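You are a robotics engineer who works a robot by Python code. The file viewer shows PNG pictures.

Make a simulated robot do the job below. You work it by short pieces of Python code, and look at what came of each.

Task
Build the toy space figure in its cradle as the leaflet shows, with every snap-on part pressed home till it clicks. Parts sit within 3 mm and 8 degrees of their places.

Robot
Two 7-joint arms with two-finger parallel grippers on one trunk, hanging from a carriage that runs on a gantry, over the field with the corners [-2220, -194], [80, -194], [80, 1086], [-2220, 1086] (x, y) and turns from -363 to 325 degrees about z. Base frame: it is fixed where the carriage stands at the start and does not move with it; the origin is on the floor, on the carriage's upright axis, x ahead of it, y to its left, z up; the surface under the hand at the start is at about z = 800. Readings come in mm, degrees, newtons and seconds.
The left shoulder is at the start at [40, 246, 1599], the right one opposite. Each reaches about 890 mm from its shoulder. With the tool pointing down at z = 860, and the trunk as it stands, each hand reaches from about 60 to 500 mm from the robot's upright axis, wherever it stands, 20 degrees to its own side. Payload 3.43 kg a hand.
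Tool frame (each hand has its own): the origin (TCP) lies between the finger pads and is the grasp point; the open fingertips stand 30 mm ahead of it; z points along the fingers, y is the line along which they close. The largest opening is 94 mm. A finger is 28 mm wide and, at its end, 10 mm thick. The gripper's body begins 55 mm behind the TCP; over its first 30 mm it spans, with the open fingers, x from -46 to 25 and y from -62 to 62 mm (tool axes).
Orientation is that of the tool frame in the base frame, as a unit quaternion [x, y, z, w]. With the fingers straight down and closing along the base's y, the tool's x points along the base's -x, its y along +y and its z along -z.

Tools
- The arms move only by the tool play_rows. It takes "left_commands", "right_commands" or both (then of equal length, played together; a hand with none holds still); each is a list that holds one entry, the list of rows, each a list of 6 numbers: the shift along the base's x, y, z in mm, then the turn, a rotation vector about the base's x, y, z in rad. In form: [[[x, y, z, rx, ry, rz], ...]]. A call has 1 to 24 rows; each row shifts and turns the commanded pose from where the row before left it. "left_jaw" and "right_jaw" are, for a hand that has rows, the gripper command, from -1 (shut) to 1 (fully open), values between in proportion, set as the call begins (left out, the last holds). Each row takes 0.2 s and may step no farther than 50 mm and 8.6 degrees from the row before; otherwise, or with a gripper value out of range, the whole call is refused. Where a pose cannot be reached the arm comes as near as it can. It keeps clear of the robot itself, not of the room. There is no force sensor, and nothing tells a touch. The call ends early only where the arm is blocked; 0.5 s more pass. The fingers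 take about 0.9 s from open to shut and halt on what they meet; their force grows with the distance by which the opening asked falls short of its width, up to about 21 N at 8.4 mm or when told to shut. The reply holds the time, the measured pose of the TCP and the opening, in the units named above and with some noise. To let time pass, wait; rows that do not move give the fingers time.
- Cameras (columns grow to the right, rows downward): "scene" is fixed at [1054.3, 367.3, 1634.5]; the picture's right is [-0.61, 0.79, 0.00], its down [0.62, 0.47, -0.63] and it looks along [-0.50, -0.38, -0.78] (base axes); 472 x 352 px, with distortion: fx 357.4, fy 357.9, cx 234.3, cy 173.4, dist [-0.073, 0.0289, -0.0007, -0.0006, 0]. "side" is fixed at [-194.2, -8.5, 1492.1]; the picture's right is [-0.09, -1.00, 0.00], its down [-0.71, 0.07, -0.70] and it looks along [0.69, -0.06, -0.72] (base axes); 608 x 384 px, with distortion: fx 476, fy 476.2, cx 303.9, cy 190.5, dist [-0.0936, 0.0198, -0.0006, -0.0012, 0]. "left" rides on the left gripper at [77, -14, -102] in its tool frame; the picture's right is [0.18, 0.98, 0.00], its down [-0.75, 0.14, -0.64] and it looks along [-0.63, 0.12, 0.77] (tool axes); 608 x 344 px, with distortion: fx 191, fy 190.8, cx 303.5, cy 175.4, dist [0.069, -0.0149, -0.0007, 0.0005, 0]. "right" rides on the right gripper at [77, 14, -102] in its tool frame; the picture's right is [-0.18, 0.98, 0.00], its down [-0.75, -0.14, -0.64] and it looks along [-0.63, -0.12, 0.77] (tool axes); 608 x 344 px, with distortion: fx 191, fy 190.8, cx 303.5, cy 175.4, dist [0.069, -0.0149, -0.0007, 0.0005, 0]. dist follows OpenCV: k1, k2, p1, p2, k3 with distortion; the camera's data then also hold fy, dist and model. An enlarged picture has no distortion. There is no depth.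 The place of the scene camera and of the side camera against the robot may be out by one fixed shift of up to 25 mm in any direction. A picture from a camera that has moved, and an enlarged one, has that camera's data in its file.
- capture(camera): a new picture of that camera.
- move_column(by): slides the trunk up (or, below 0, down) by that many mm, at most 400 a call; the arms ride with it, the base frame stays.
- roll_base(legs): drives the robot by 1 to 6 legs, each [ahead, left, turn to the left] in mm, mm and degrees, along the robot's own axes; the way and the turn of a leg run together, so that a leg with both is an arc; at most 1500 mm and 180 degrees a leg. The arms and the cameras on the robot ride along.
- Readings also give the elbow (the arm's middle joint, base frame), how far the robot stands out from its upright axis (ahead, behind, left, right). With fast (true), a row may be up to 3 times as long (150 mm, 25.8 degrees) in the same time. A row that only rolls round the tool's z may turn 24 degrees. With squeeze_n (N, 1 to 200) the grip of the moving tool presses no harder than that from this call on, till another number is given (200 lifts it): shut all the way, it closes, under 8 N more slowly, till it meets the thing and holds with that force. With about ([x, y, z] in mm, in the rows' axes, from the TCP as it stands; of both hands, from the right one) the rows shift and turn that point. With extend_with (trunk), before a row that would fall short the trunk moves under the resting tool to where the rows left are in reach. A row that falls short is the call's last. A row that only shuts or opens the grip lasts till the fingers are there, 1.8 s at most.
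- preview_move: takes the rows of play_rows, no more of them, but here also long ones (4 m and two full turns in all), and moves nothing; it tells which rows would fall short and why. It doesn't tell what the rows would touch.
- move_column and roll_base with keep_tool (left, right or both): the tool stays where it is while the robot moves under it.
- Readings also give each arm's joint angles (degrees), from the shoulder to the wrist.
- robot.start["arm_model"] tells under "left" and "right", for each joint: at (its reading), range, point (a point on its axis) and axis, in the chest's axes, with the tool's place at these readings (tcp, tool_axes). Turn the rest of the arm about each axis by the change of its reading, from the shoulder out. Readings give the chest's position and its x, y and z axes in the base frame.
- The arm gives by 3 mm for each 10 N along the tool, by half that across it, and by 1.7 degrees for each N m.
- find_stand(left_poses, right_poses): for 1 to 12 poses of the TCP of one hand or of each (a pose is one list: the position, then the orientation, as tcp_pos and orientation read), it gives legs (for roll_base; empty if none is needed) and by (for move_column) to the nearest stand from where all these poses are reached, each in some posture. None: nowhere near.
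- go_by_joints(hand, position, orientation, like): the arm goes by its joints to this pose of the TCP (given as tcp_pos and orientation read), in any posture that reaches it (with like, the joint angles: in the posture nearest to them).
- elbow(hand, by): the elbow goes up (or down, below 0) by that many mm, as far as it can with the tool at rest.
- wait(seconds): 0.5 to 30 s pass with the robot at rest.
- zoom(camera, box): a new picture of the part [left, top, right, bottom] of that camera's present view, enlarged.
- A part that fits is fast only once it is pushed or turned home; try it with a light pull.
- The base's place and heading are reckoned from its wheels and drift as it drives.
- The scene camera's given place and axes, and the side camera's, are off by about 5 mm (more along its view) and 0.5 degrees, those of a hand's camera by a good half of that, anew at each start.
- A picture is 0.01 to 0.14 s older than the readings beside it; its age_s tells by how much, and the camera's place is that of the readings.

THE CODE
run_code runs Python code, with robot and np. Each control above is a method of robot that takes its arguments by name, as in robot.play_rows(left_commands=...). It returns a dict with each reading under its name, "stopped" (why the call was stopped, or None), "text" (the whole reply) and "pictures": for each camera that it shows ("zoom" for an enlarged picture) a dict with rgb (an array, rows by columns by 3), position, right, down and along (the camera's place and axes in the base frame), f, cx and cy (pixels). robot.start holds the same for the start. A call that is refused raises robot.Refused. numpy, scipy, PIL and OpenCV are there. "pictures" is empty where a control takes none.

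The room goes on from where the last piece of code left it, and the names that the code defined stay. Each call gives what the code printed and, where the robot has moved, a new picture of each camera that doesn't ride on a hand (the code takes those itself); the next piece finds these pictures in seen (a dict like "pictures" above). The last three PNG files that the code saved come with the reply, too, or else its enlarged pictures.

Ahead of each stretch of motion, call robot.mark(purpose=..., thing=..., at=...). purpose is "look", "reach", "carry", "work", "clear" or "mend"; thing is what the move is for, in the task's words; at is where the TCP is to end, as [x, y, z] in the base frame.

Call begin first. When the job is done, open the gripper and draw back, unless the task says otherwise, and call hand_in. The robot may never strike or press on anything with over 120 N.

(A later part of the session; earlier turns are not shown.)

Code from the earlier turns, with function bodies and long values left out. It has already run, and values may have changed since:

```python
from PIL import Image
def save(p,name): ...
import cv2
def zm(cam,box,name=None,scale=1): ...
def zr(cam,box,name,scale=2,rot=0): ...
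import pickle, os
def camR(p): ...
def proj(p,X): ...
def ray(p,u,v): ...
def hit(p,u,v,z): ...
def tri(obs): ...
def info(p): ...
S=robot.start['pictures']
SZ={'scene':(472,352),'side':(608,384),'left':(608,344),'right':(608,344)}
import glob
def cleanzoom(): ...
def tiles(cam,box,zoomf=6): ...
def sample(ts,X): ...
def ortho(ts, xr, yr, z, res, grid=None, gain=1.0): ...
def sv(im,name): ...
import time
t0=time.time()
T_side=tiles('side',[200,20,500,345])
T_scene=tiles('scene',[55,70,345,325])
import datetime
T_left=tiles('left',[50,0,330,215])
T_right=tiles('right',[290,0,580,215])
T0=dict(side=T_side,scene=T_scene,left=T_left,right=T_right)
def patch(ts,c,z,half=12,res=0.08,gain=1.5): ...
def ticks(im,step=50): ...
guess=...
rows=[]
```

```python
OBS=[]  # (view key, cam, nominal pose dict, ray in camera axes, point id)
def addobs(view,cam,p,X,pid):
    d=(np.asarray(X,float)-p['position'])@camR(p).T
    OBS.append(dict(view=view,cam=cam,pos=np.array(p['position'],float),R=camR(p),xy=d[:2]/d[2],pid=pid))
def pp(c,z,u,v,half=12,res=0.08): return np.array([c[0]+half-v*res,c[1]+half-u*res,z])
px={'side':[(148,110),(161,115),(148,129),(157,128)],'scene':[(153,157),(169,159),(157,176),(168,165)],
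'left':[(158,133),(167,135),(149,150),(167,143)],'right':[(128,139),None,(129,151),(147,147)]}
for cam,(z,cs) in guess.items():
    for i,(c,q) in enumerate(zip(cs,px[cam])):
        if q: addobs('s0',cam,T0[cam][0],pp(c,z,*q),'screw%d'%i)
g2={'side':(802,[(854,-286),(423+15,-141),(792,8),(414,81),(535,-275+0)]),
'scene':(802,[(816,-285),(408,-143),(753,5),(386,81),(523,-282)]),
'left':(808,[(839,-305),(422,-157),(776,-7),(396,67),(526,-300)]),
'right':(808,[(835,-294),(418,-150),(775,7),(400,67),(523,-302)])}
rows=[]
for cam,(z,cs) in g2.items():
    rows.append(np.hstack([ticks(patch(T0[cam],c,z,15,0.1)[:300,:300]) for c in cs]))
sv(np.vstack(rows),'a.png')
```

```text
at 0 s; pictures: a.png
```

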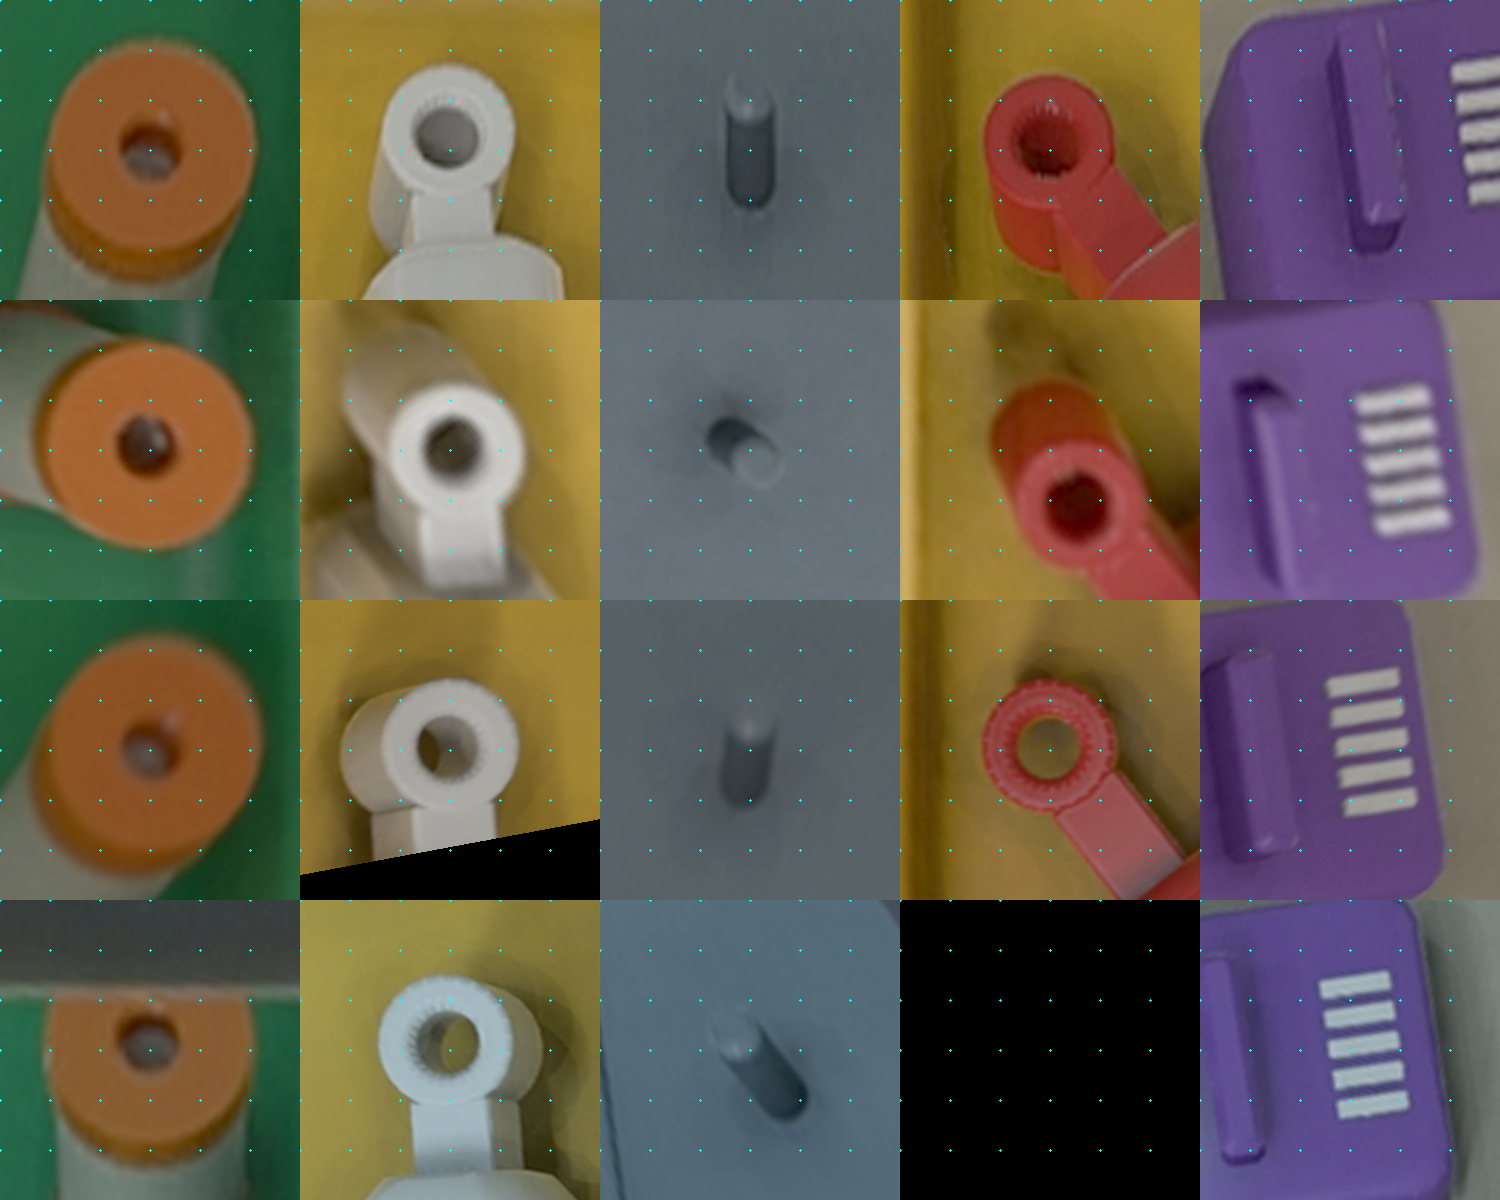

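```python
from scipy.spatial.transform import Rotation as Rot
from scipy.optimize import least_squares
px2={'side':[(152,143),(149,130),(150,98),(149,139),None],'scene':[(151,144),(158,149),(158,164),(181,205),(202,161)],
'left':[(157,142),(151,145),(150,118),(149,145),(171,142)],'right':[(149,137),(145,140),(135,138),None,(164,145)]}
for cam,(z,cs) in g2.items():
    for n,c,q in zip(['spool0','shinY0','fpeg0','redA0','face0'],cs,px2[cam]):
        if q: addobs('s0',cam,T0[cam][0],pp(c,z,*q,15,0.1),n)
CAMS=['scene','side','left','right']
CAL={c:np.zeros(6) for c in CAMS}  # shift (camera axes, mm), turn (camera axes, rad)
def corr(pos,R,c):
    return pos+c[:3]@R, Rot.from_rotvec(c[3:]).as_matrix().T@R
def fix(p,cam):
    q=dict(p); pos,R=corr(np.array(p['position'],float),camR(p),CAL[cam])
    q['position']=pos; q['right'],q['down'],q['along']=R; return q
PTS={}
def bundle(verbose=True):
    pids=sorted({o['pid'] for o in OBS})
    X0=[]
    for n in pids:
        A=np.zeros((3,3)); b=np.zeros(3)
        for o in OBS:
            if o['pid']==n:
                r=np.array([*o['xy'],1])@o['R']; r/=np.linalg.norm(r); M=np.eye(3)-np.outer(r,r); A+=M; b+=M@o['pos']
        X0.append(np.linalg.solve(A+1e-9*np.eye(3),b))
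    x0=np.concatenate([np.zeros(27),np.ravel(X0)])
    def res(x,full=False):
        C={c:x[6*i:6*i+6]*[1,1,1,.01,.01,.01] for i,c in enumerate(CAMS)}; sh=x[24:27]; P=dict(zip(pids,x[27:].reshape(-1,3)))
        out=[];e=[]
        for o in OBS:
            pos,R=corr(o['pos'],o['R'],C[o['cam']]); d=R@(P[o['pid']]-pos)
            r=(d[:2]/d[2]-o['xy'])*d[2]; e.append(r); out.append(r/0.25)
        for c in CAMS:
            if c in('scene','side'):
                R=camR(S[c]); out.append((C[c][:3]-R@sh)/np.array([3,3,5.])); out.append(C[c][3:]/np.radians(0.35))
            else:
                out.append(C[c][:3]/np.array([1.8,1.8,3.])); out.append(C[c][3:]/np.radians(0.2))
        out.append(sh/12)
        if full: return C,P,e,sh
        return np.concatenate(out)
    s=least_squares(res,x0)
    C,P,e,sh=res(s.x,True)
    if verbose:
        for c in CAMS: print(c,np.round(C[c][:3],2),np.round(np.degrees(C[c][3:]),2))
        print('shift',sh.round(1),'cost',s.cost)
        for n in pids: print(n,P[n].round(1),[ (o['cam'][:2],round(float(np.linalg.norm(r)),2)) for o,r in zip(OBS,e) if o['pid']==n])
    return C,P
CAL,PTS=bundle()
```

```text
scene [ -6.22 -15.28   3.82] [-0.34 -0.44  0.47]
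side [ 15.44   0.67 -11.91] [-0.19 -0.05 -0.04]
left [-0.58 -0.79 -1.82] [0.05 0.03 0.11]
right [1.25 0.58 1.84] [ 0.06 -0.05  0.  ]
shift [ -8.1 -13.8   6.4] cost 7.110788778805243
face0 [ 524.4 -302.7  808.1] [('sc', 0.02), ('le', 0.02), ('ri', 0.02)]
fpeg0 [759.2  -5.5 824.7] [('si', 0.13), ('sc', 0.12), ('le', 0.15), ('ri', 0.09)]
redA0 [394.2  66.3 817.7] [('si', 0.05), ('sc', 0.06), ('le', 0.05)]
screw0 [671.2  64.5 814.8] [('si', 0.06), ('sc', 0.06), ('le', 0.13), ('ri', 0.04)]
screw1 [ 671.2 -186.4  814. ] [('si', 0.12), ('sc', 0.03), ('le', 0.11)]
screw2 [474.5  64.3 814.7] [('si', 0.04), ('sc', 0.07), ('le', 0.05), ('ri', 0.09)]
screw3 [ 474.5 -186.6  814. ] [('si', 0.08), ('sc', 0.11), ('le', 0.26), ('ri', 0.14)]
shinY0 [ 419.4 -152.7  817.1] [('si', 0.05), ('sc', 0.06), ('le', 0.1), ('ri', 0.04)]
spool0 [ 820.8 -293.7  821. ] [('si', 0.13), ('sc', 0.1), ('le', 0.15), ('ri', 0.03)]
at 0 s; pictures: none, as the robot has not moved
```

```python
def F(ts,cam): return [fix(p,cam) for p in ts]
TF={c:F(T0[c],c) for c in CAMS}
def zscan(tsA,tsB,xr,yr,zs,res=0.25,sig=(1,8)):
    out=[]
    for z in zs:
        ims=[cv2.cvtColor(ortho(t,xr,yr,z,res),cv2.COLOR_RGB2GRAY).astype(np.float32) for t in (tsA,tsB)]
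        ims=[cv2.GaussianBlur(i,(0,0),sig[0])-cv2.GaussianBlur(i,(0,0),sig[1]) for i in ims]
        out.append(np.corrcoef(ims[0].ravel(),ims[1].ravel())[0,1])
    i=int(np.argmax(out)); return zs[i],round(out[i],2)
zs=np.arange(785,820,0.25)
print('HEAD text',zscan(TF['side'],TF['scene'],[552,595],[-193,-180],zs),zscan(TF['left'],TF['scene'],[552,595],[-193,-180],zs))
for xr,yr in [([940,1000],[-140,-50]),([470,510],[-320,-220]),([950,1030],[30,90]),([640,690],[-330,-280]),([160,210],[-300,-260]),([240,290],[-400,-340])]:
    print(xr,yr,zscan(TF['side'],TF['scene'],xr,yr,zs,0.5,(2,12)))
ims=[ortho(TF[c],[465,685],[-200,80],812,0.25,10,1.5) for c in ['scene','side','left']]
for i,n in zip(ims,'abc'): sv(i,n+'.png')
```

```text
HEAD text (np.float64(811.5), np.float64(0.98)) (np.float64(811.5), np.float64(0.99))
[940, 1000] [-140, -50] (np.float64(799.5), np.float64(0.91))
[470, 510] [-320, -220] (np.float64(801.25), np.float64(0.8))
[950, 1030] [30, 90] (np.float64(810.0), np.float64(0.1))
[640, 690] [-330, -280] (np.float64(798.5), np.float64(0.86))
[160, 210] [-300, -260] (np.float64(798.75), np.float64(0.96))
[240, 290] [-400, -340] (np.float64(798.5), np.float64(0.94))
at 0 s; pictures: a.png, b.png, c.png
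```

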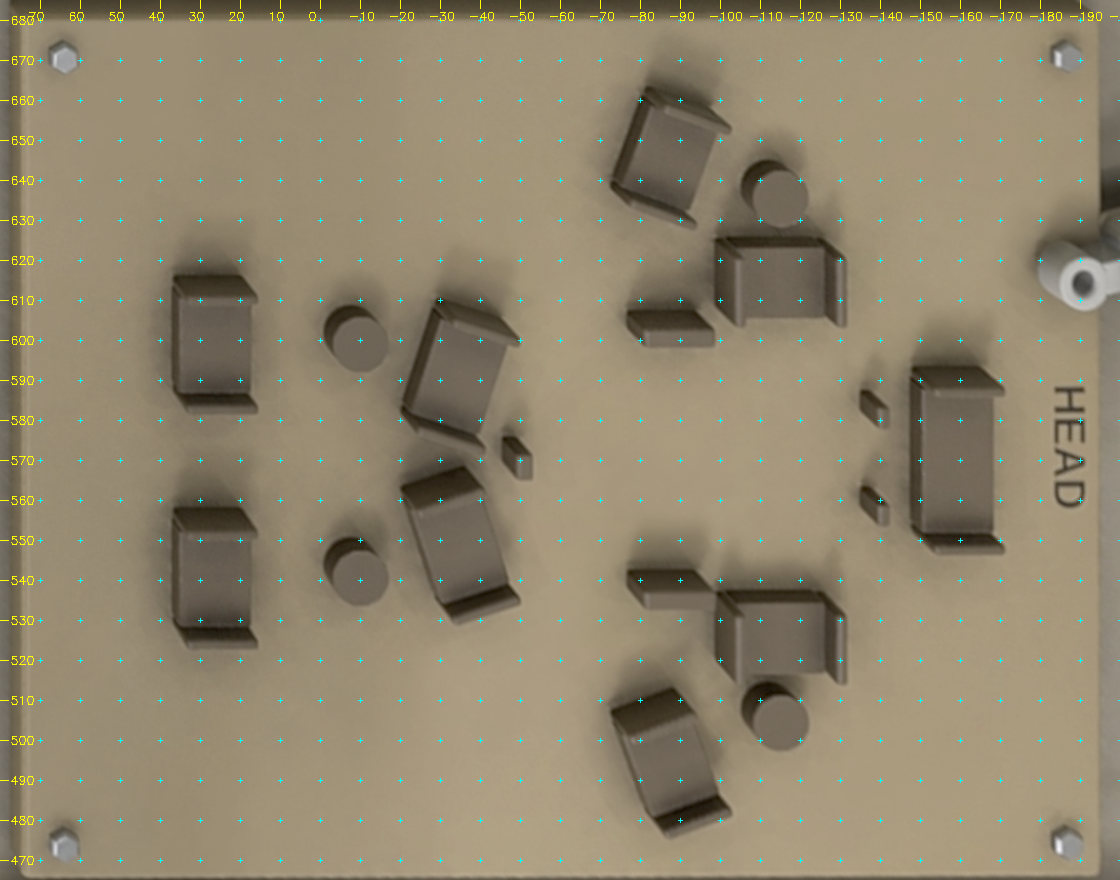

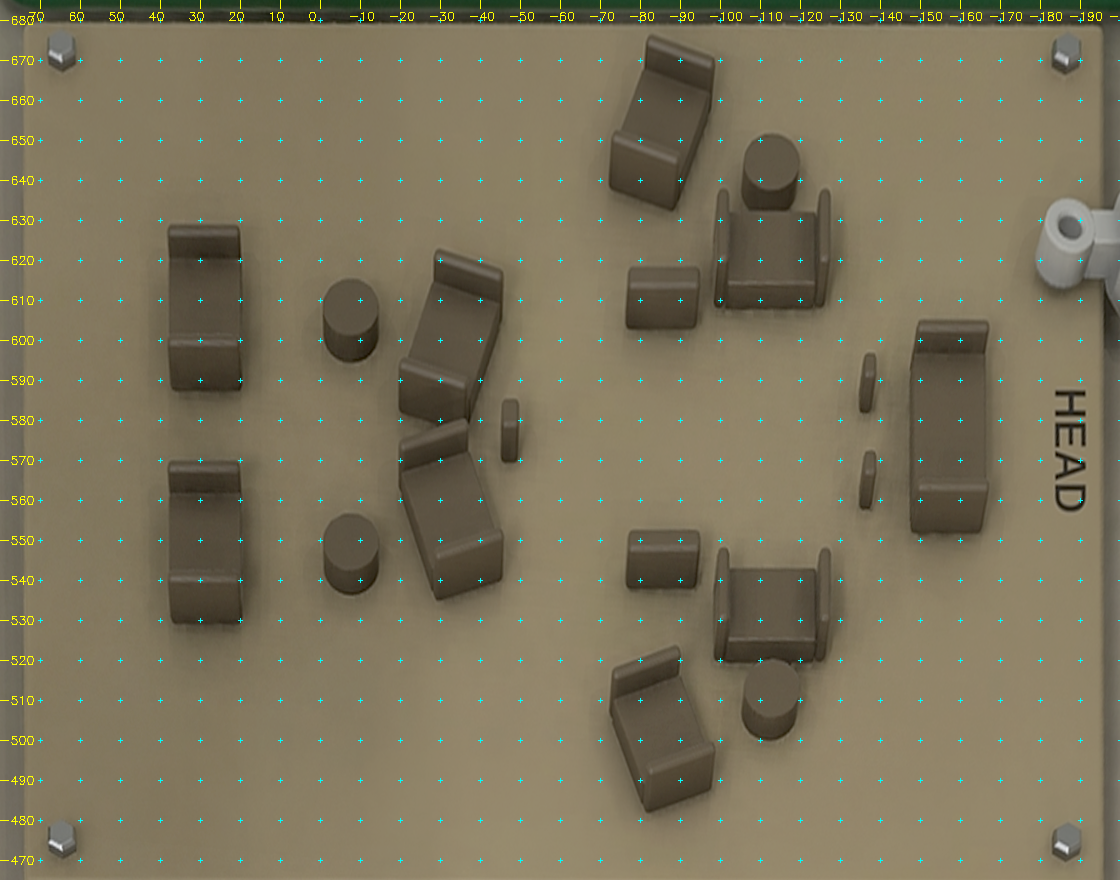

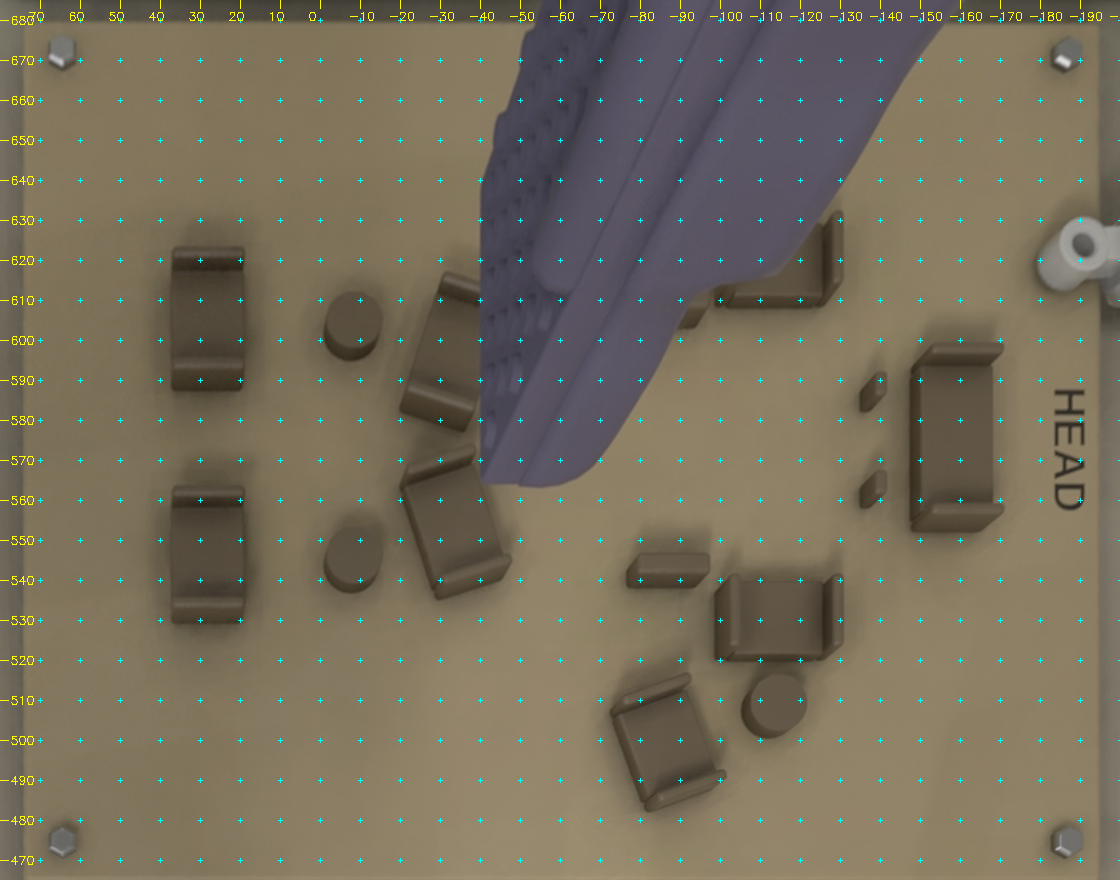

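```python
def view(ts,c,half=40,n=600,gain=1.4,up=(0,0,1)):
    # view along the camera's ray to c, upright; half = half width in mm
    c=np.asarray(c,float); o=np.asarray(ts[0]['position']); a=(c-o)/np.linalg.norm(c-o)
    r=np.cross(a,up); r/=np.linalg.norm(r); d=np.cross(a,r)
    g=np.linspace(-half,half,n)
    X=c+g[None,:,None]*r+g[:,None,None]*d
    im=sample(ts,X); return (255*(im/255.)**(1/gain)).astype(np.uint8)
sv(np.hstack([view(TF['scene'],[850,10,810],55,700),view(TF['side'],[850,10,810],55,700)]),'a.png')
sv(np.vstack([np.hstack([view(TF[c],[757,10,810],55,600) for c in cs]) for cs in (CAMS[:2],CAMS[2:])]),'b.png')
sv(np.vstack([np.hstack([view(TF[c],P,h,600) for c in CAMS[:2]]) for P,h in (([812,-138,810],40),([820,-294,810],25))]),'c.png')
```

```text
at 0 s; pictures: a.png, b.png, c.png
```

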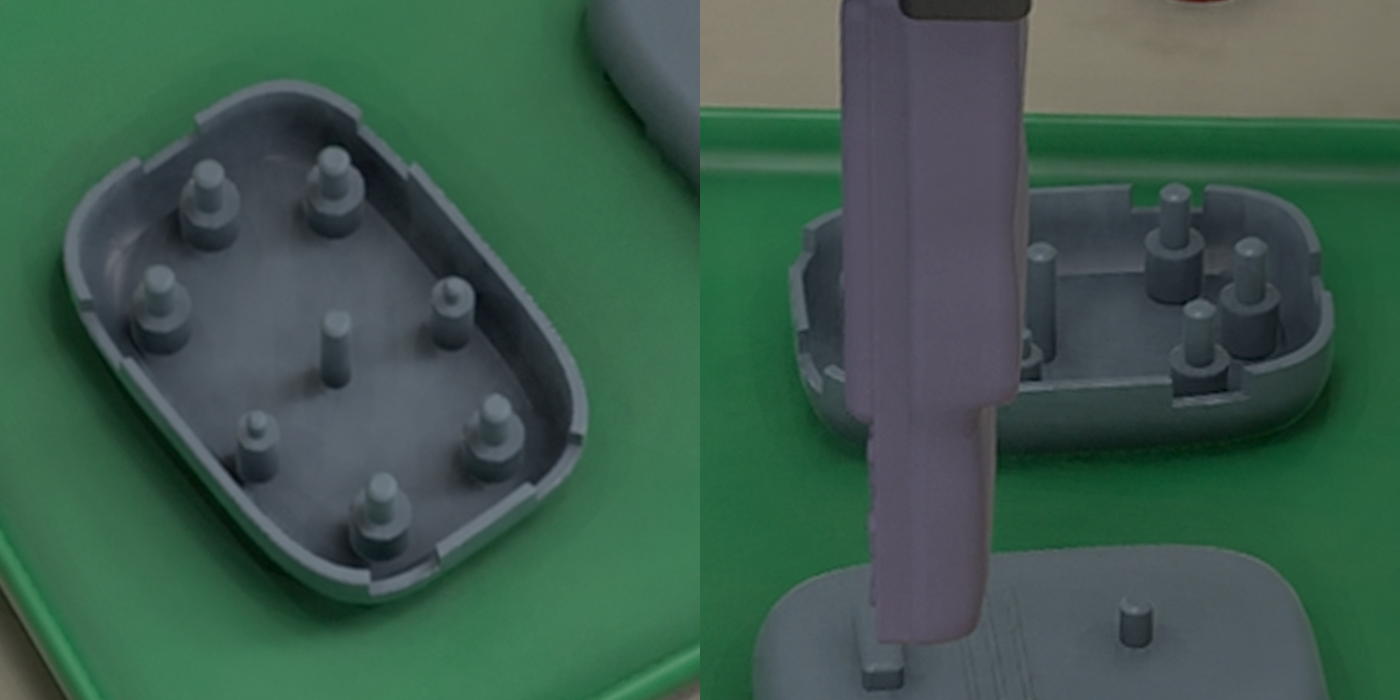

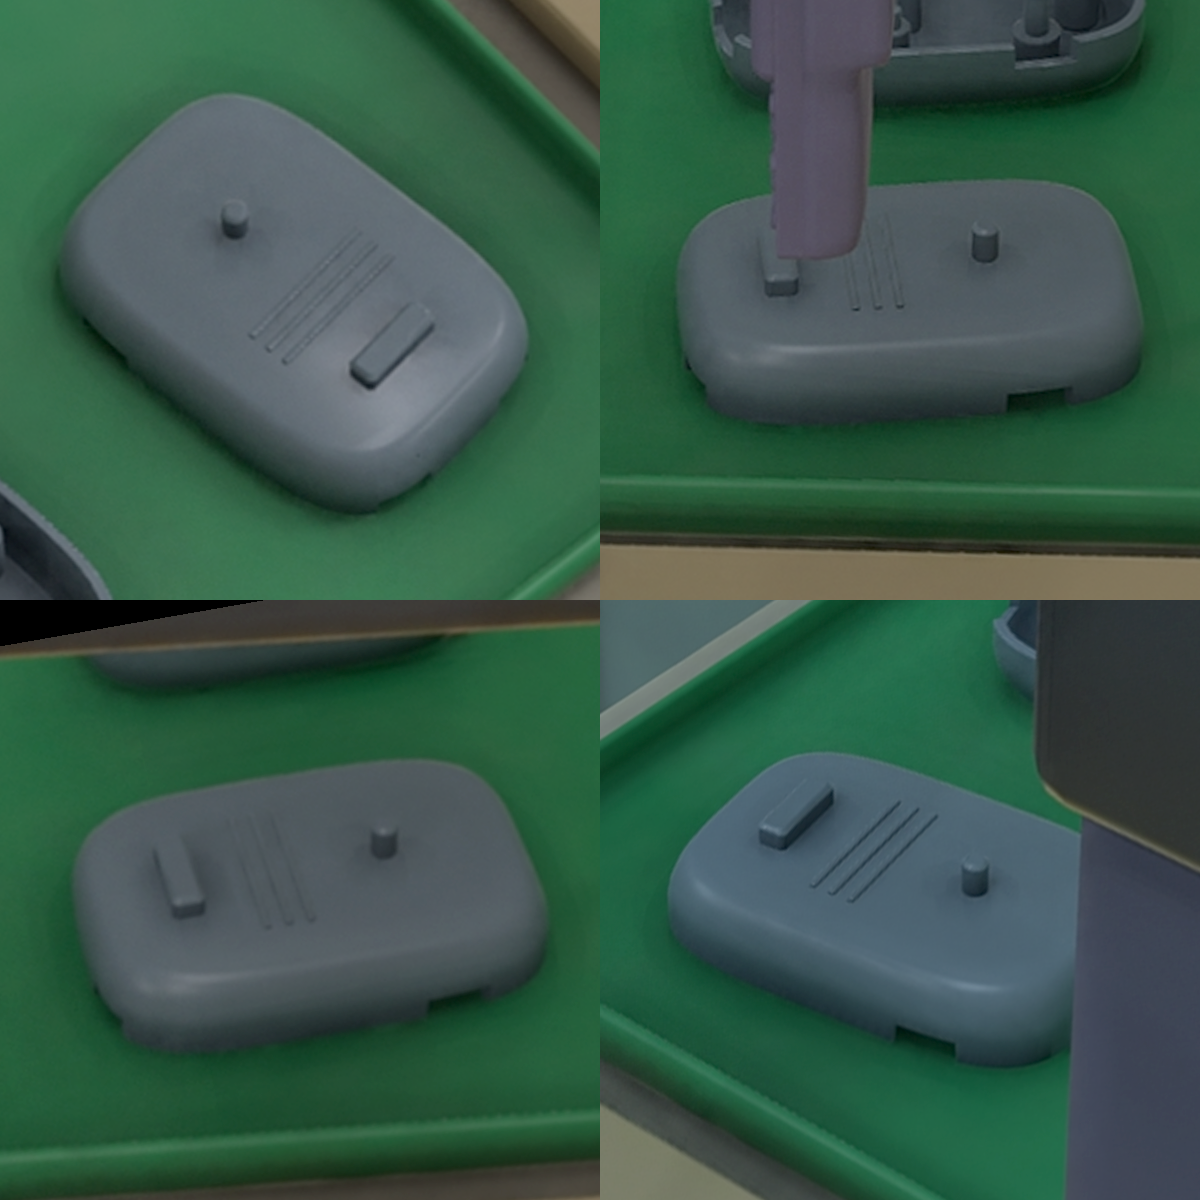

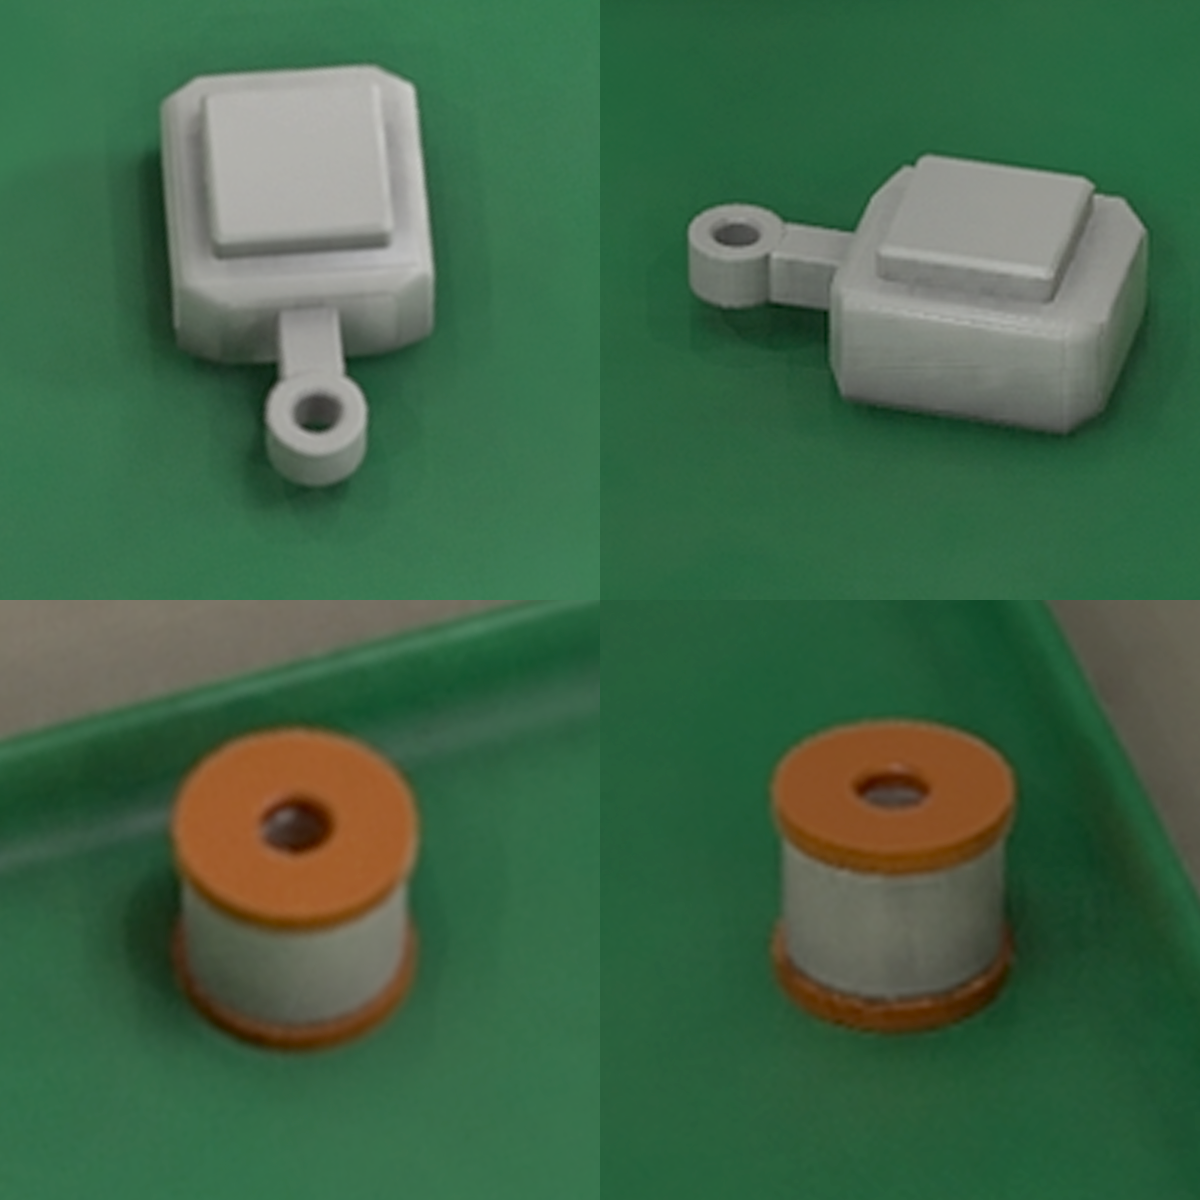

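```python
def vpt(ts,c,half,n,u,v,up=(0,0,1)):
    c=np.asarray(c,float); o=np.asarray(ts[0]['position']); a=(c-o)/np.linalg.norm(c-o)
    r=np.cross(a,up); r/=np.linalg.norm(r); d=np.cross(a,r)
    return o,c+(-half+2*half*u/(n-1))*r+(-half+2*half*v/(n-1))*d
def tri2(L):
    A=np.zeros((3,3)); b=np.zeros(3)
    for o,X in L:
        r=(X-o)/np.linalg.norm(X-o); M=np.eye(3)-np.outer(r,r); A+=M; b+=M@o
    P=np.linalg.solve(A,b)
    return P.round(2),[round(float(np.linalg.norm(np.cross(P-o,(X-o)/np.linalg.norm(X-o)))),2) for o,X in L]
def atz(oX,z):
    o,X=oX; return (o+(X-o)*(z-o[2])/(X[2]-o[2])).round(2)
def pairs(L,n=500,cams=('scene','side')):
    return np.vstack([np.hstack([view(TF[c],P,h,n) for P,h in L]) for c in cams])
LA=[([375,50,810],40),([330,-274,810],40),([300,40,810],42)]
LB=[([252,-55,810],42),([365,-102,810],42),([175,-220,810],42)]
LC=[([382,-157,810],48),([615,-222,810],48),([523,-295,805],25)]
sv(pairs(LA),'a.png'); sv(pairs(LB),'b.png'); sv(pairs(LC),'c.png')
```

```text
at 0 s; pictures: a.png, b.png, c.png
```

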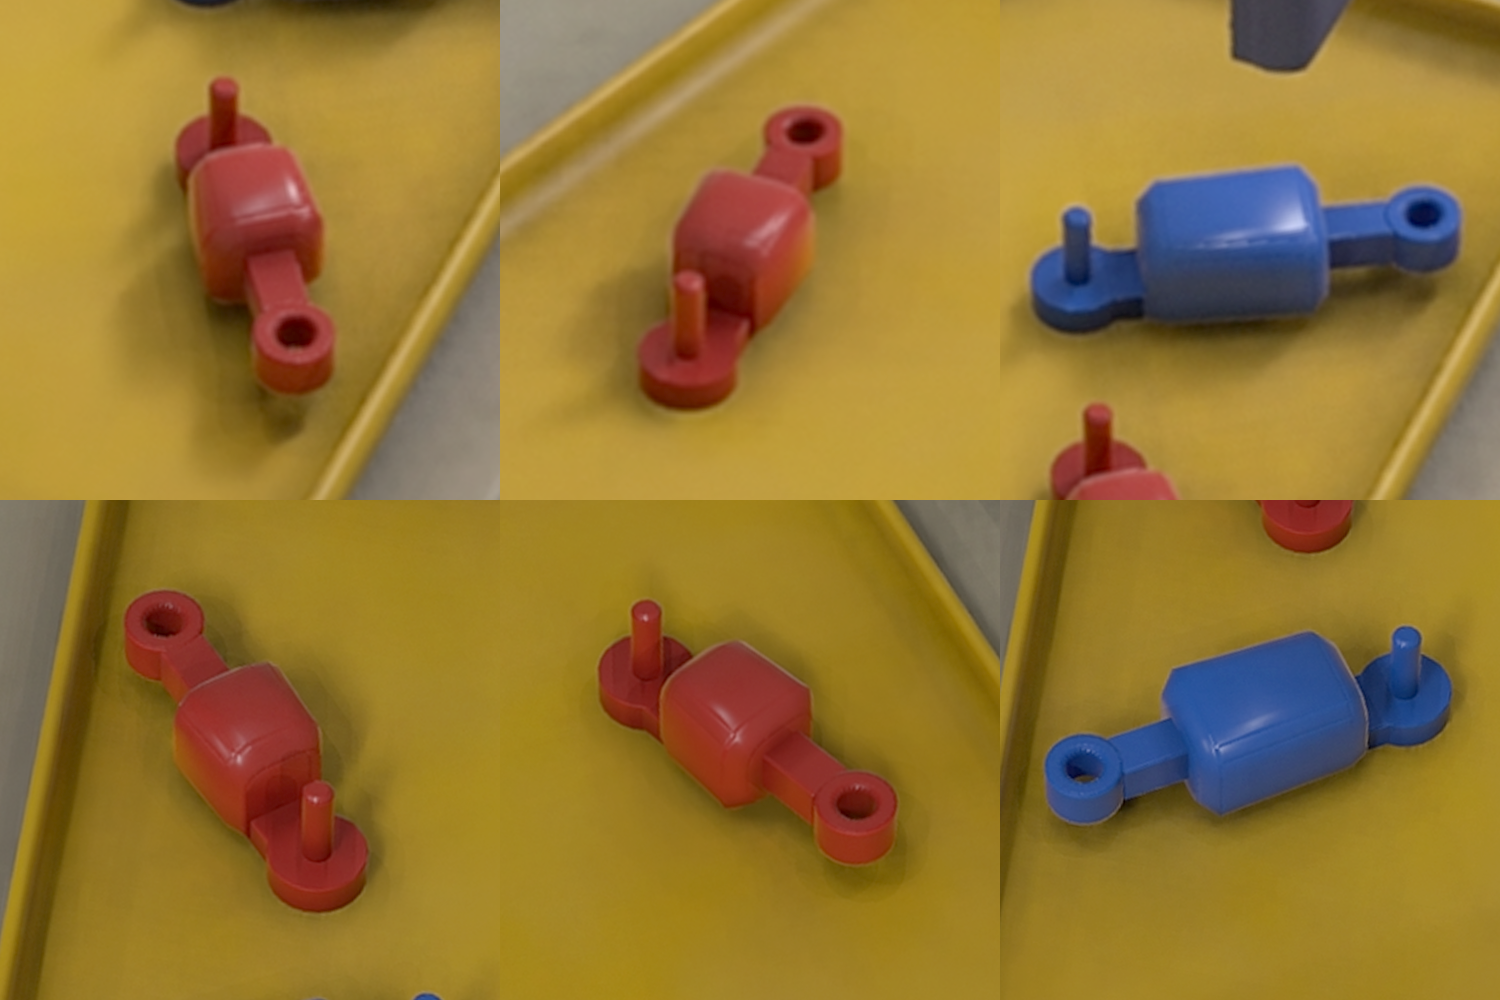

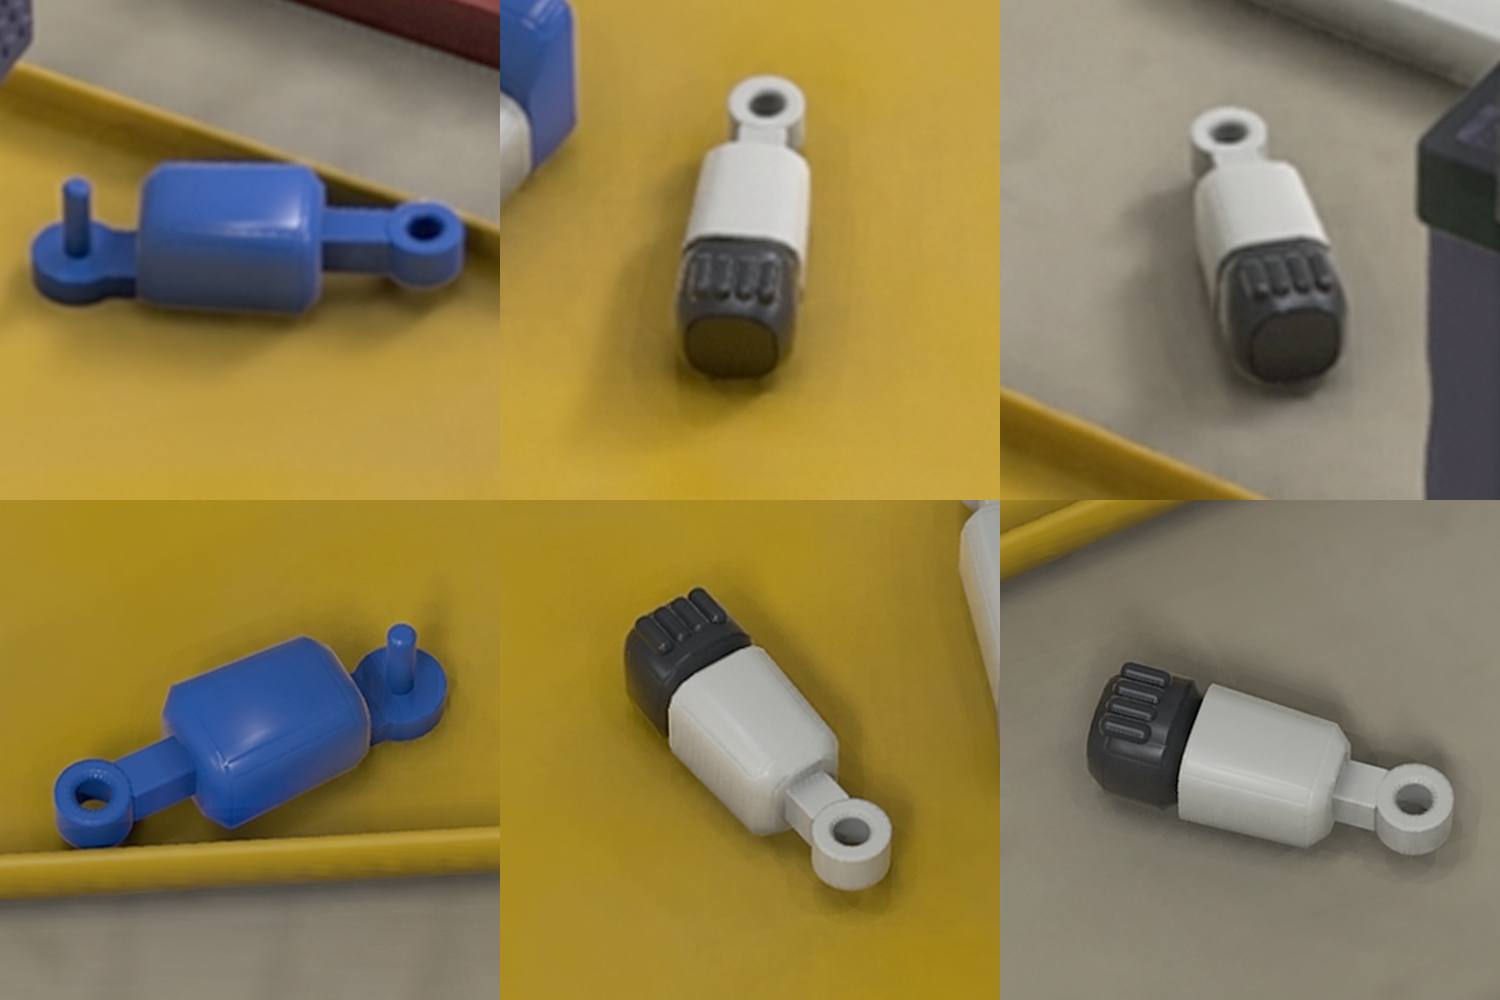

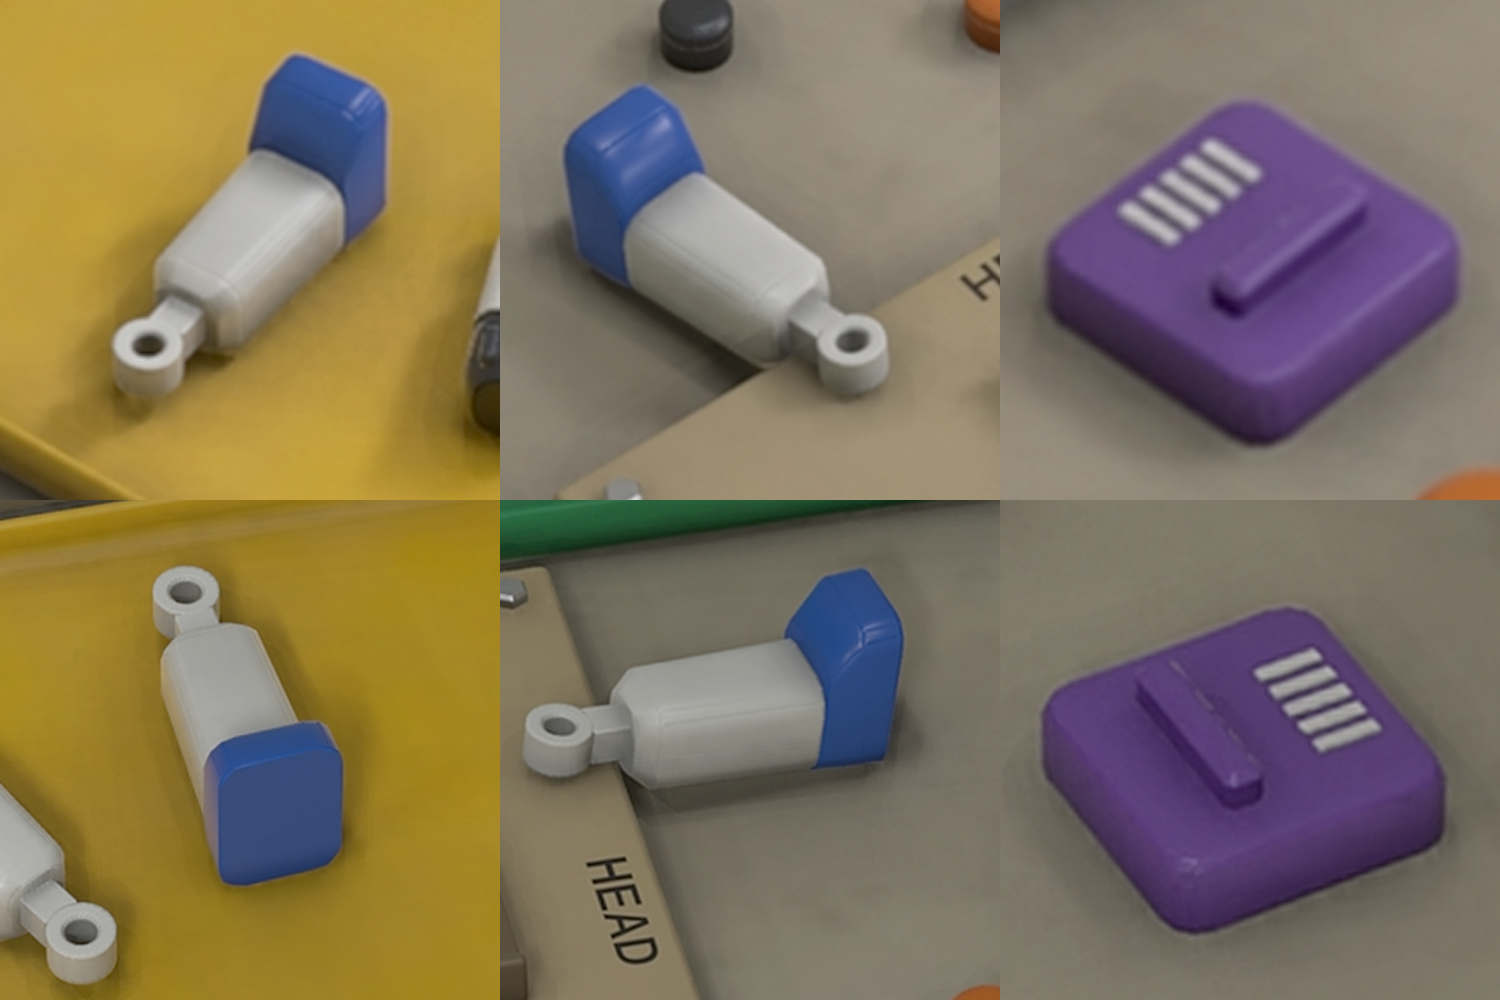

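```python
def t2(L,i,a,b,n=500,cams=('scene','side')):
    P,h=L[i]
    return tri2([vpt(TF[cams[0]],P,h,n,a[0]-i*n,a[1]),vpt(TF[cams[1]],P,h,n,b[0]-i*n,b[1]-n)])
K={}
for name,L,i,a,b in [('uA ring',LA,0,(293,331),(164,618)),('uA tip',LA,0,(224,87),(317,792)),('uA disc',LA,0,(223,146),(317,847)),
 ('uB ring',LA,1,(803,131),(856,799)),('uB tip',LA,1,(689,281),(646,610)),('uB disc',LA,1,(688,350),(647,668)),
 ('tA ring',LA,2,(1423,212),(1083,764)),('tA tip',LA,2,(1076,215),(1407,636)),('tA disc',LA,2,(1078,275),(1406,688)),
 ('tB ring',LB,0,(425,226),(93,790)),('tB tip',LB,0,(75,186),(401,633)),('tB disc',LB,0,(77,250),(400,684)),
 ('fA ring',LB,1,(767,103),(852,829)),('fB ring',LB,2,(1229,131),(1415,795)),
 ('sA ring',LC,0,(147,343),(186,590)),('sB ring',LC,1,(853,338),(559,724)),
 ]:
    K[name],e=t2(L,i,a,b); print(name,K[name],e)
for n in ['uA','uB','tA','tB']:
    d=K[n+' ring']-K[n+' disc']; print(n,np.hypot(*d[:2]),np.degrees(np.arctan2(d[1],d[0])))
LD=[([528,-247,803],16),([420,-275,805],16),([580,-278,803],16),([316,-374,803],16)]
LE=[([986,-2,803],20),([970,-183,803],20),([845,-374,803],22)]
sv(pairs(LD,400),'a.png'); sv(pairs(LE,500),'b.png')
```

```text
uA ring [394.22  66.28 817.99] [0.08, 0.08]
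uA tip [356.05  36.96 823.89] [0.03, 0.03]
uA disc [356.31  36.86 810.02] [0.03, 0.03]
uB ring [ 308.13 -282.    816.79] [0.35, 0.35]
uB tip [ 353.33 -266.43  823.29] [0.22, 0.22]
uB disc [ 353.6  -266.5   808.88] [0.23, 0.23]
tA ring [287.79  66.37 817.94] [0.04, 0.04]
tA tip [316.43  15.52 824.05] [0.08, 0.08]
tA disc [316.36  15.44 809.64] [0.2, 0.2]
tB ring [240.69 -28.02 817.57] [0.22, 0.22]
tB tip [264.56 -81.34 823.68] [0.0, 0.0]
tB disc [264.29 -81.46 808.83] [0.08, 0.08]
fA ring [ 339.93 -115.38  817.02] [0.2, 0.2]
fB ring [ 152.67 -239.23  812.84] [0.33, 0.33]
sA ring [ 419.19 -152.72  817.1 ] [0.01, 0.01]
sB ring [ 618.23 -185.42  820.74] [0.04, 0.04]
uA 47.98650331082691 37.8131985235973
uB 48.03926414923529 -161.17657281116698
tA 58.39614542073818 119.29094475189147
tB 58.4191201577018 113.82705704497859
at 0 s; pictures: a.png, b.png
```

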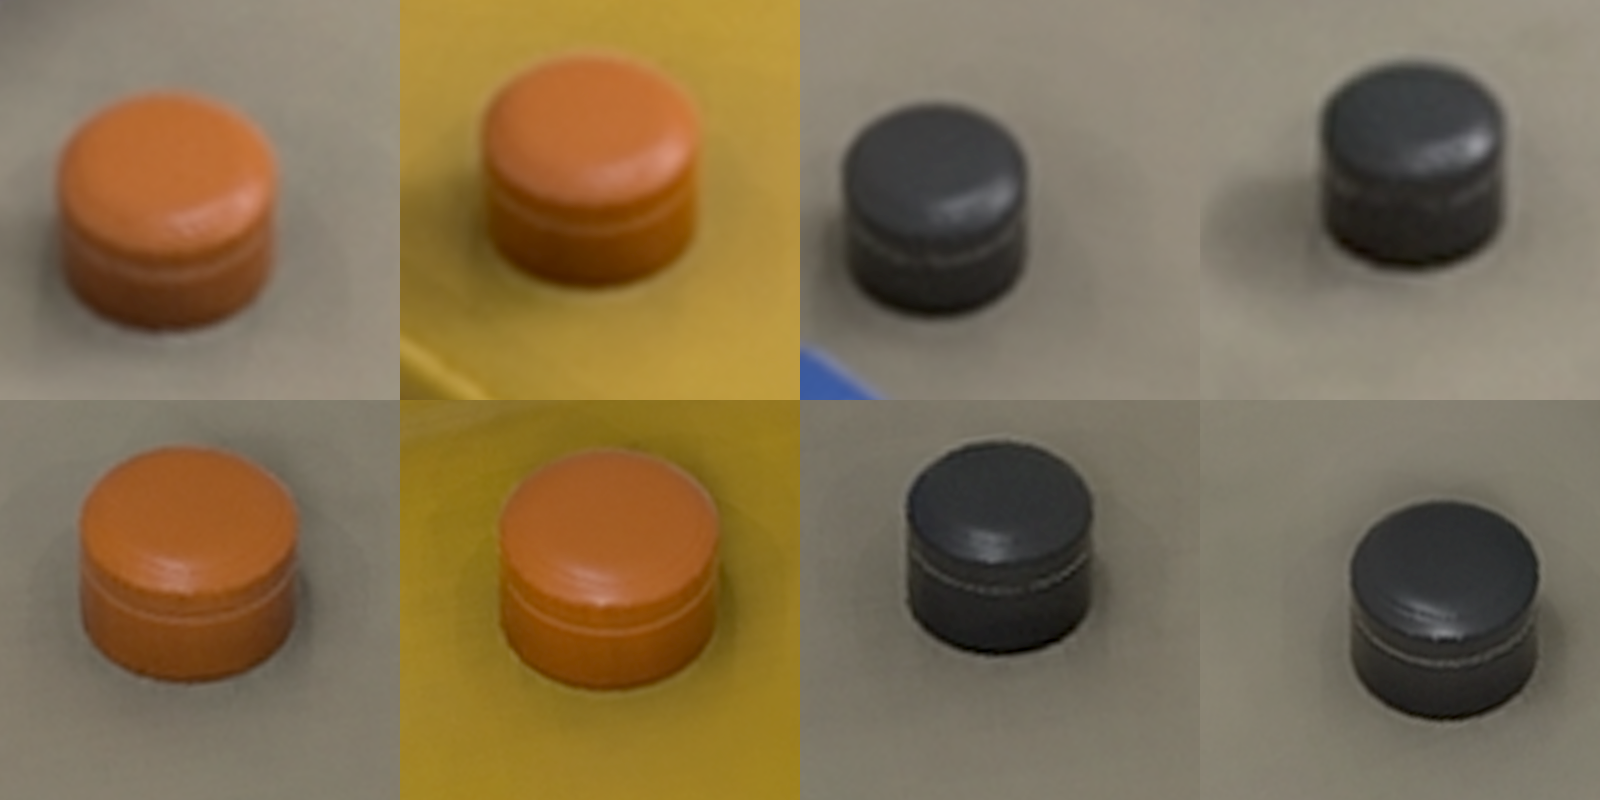

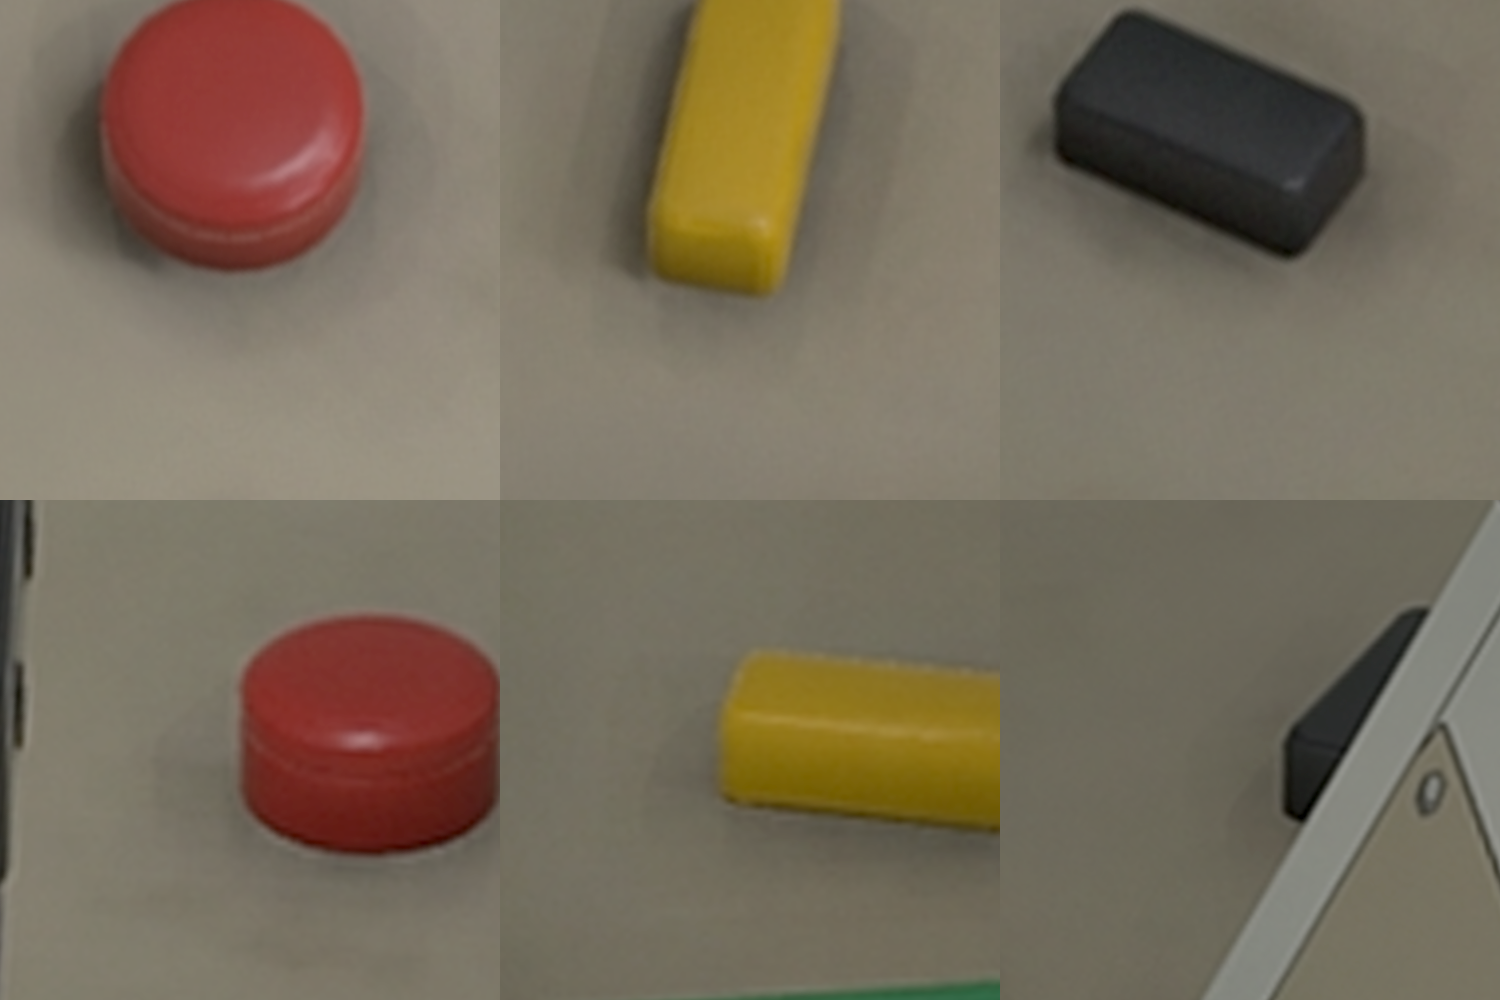

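```python
for name,L,i,a,b,n in [('oA',LD,0,(168,172),(189,520),400),('oB',LD,1,(592,130),(609,526),400),('kA',LD,2,(936,172),(1000,503),400),('kB',LD,3,(1413,124),(1445,573),400),('badge',LE,0,(234,104),(372,686),500)]:
    K[name],e=t2(L,i,a,b,n); print(name,K[name],e)
# back shell pegs
P=[850,10,810]
sc=lambda u,v: vpt(TF['scene'],P,55,700,u,v); si=lambda u,v: vpt(TF['side'],P,55,700,u-700,v)
for n,a,b in [('neck tip',(209,171),(1251,247)),('shFar tip',(157,277),(1176,194)),('shNear tip',(334,158),(1201,310)),('ctr tip',(336,323),(1041,252)),
  ('neck seat',(209,202),(1250,299)),('shFar seat',(160,308),(1175,245)),('shNear seat',(333,188),(1200,360))]:
    print(n,*tri2([sc(*a),si(*b)]))
print('hips',atz(sc(496,406),824),atz(sc(382,486),824), 'ctr base',atz(sc(336,374),806))
# leaflet corners
sv(np.hstack([view(TF['scene'],[580,-400,880],330,900),view(TF['side'],[580,-400,880],330,900)]),'a.png')
sv(np.hstack([ortho(TF['scene'],[805,895],[-45,65],z,0.15,10,1.6) for z in (818.5,824)]),'b.png')
sv(np.hstack([ortho(TF['scene'],[970,1010],[-30,10],808,0.1,5,1.3)[:400,:400],ortho(TF['scene'],[953,993],[-208,-168],808,0.1,5,1.3)[:400,:400],ortho(TF['scene'],[830,870],[-397,-357],807,0.1,5,1.6)[:400,:400],ortho(TF['scene'],[503,543],[-313,-273],808,0.1,5,1.3)[:400,:400]]),'c.png')
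```

```text
oA [ 531.36 -247.07  808.57] [0.11, 0.11]
oB [ 420.34 -275.77  812.56] [0.24, 0.24]
kA [ 585.25 -279.62  808.35] [0.17, 0.17]
kB [ 312.62 -375.99  807.85] [0.15, 0.15]
badge [985.52 -11.9  809.32] [0.11, 0.11]
neck tip [857.29 -21.49 825.15] [0.08, 0.08]
shFar tip [873.25  -9.47 824.75] [0.13, 0.13]
shNear tip [839.1  -13.89 824.96] [0.03, 0.03]
ctr tip [853.35  11.53 825.98] [0.1, 0.1]
neck seat [857.67 -21.38 815.14] [0.01, 0.01]
shFar seat [873.42  -9.15 814.92] [0.14, 0.14]
shNear seat [839.47 -13.74 815.39] [0.06, 0.06]
hips [838.52  35.36 824.  ] [860.49  38.34 824.  ] ctr base [853.03  11.   806.  ]
at 0 s; pictures: a.png, b.png, c.png
```

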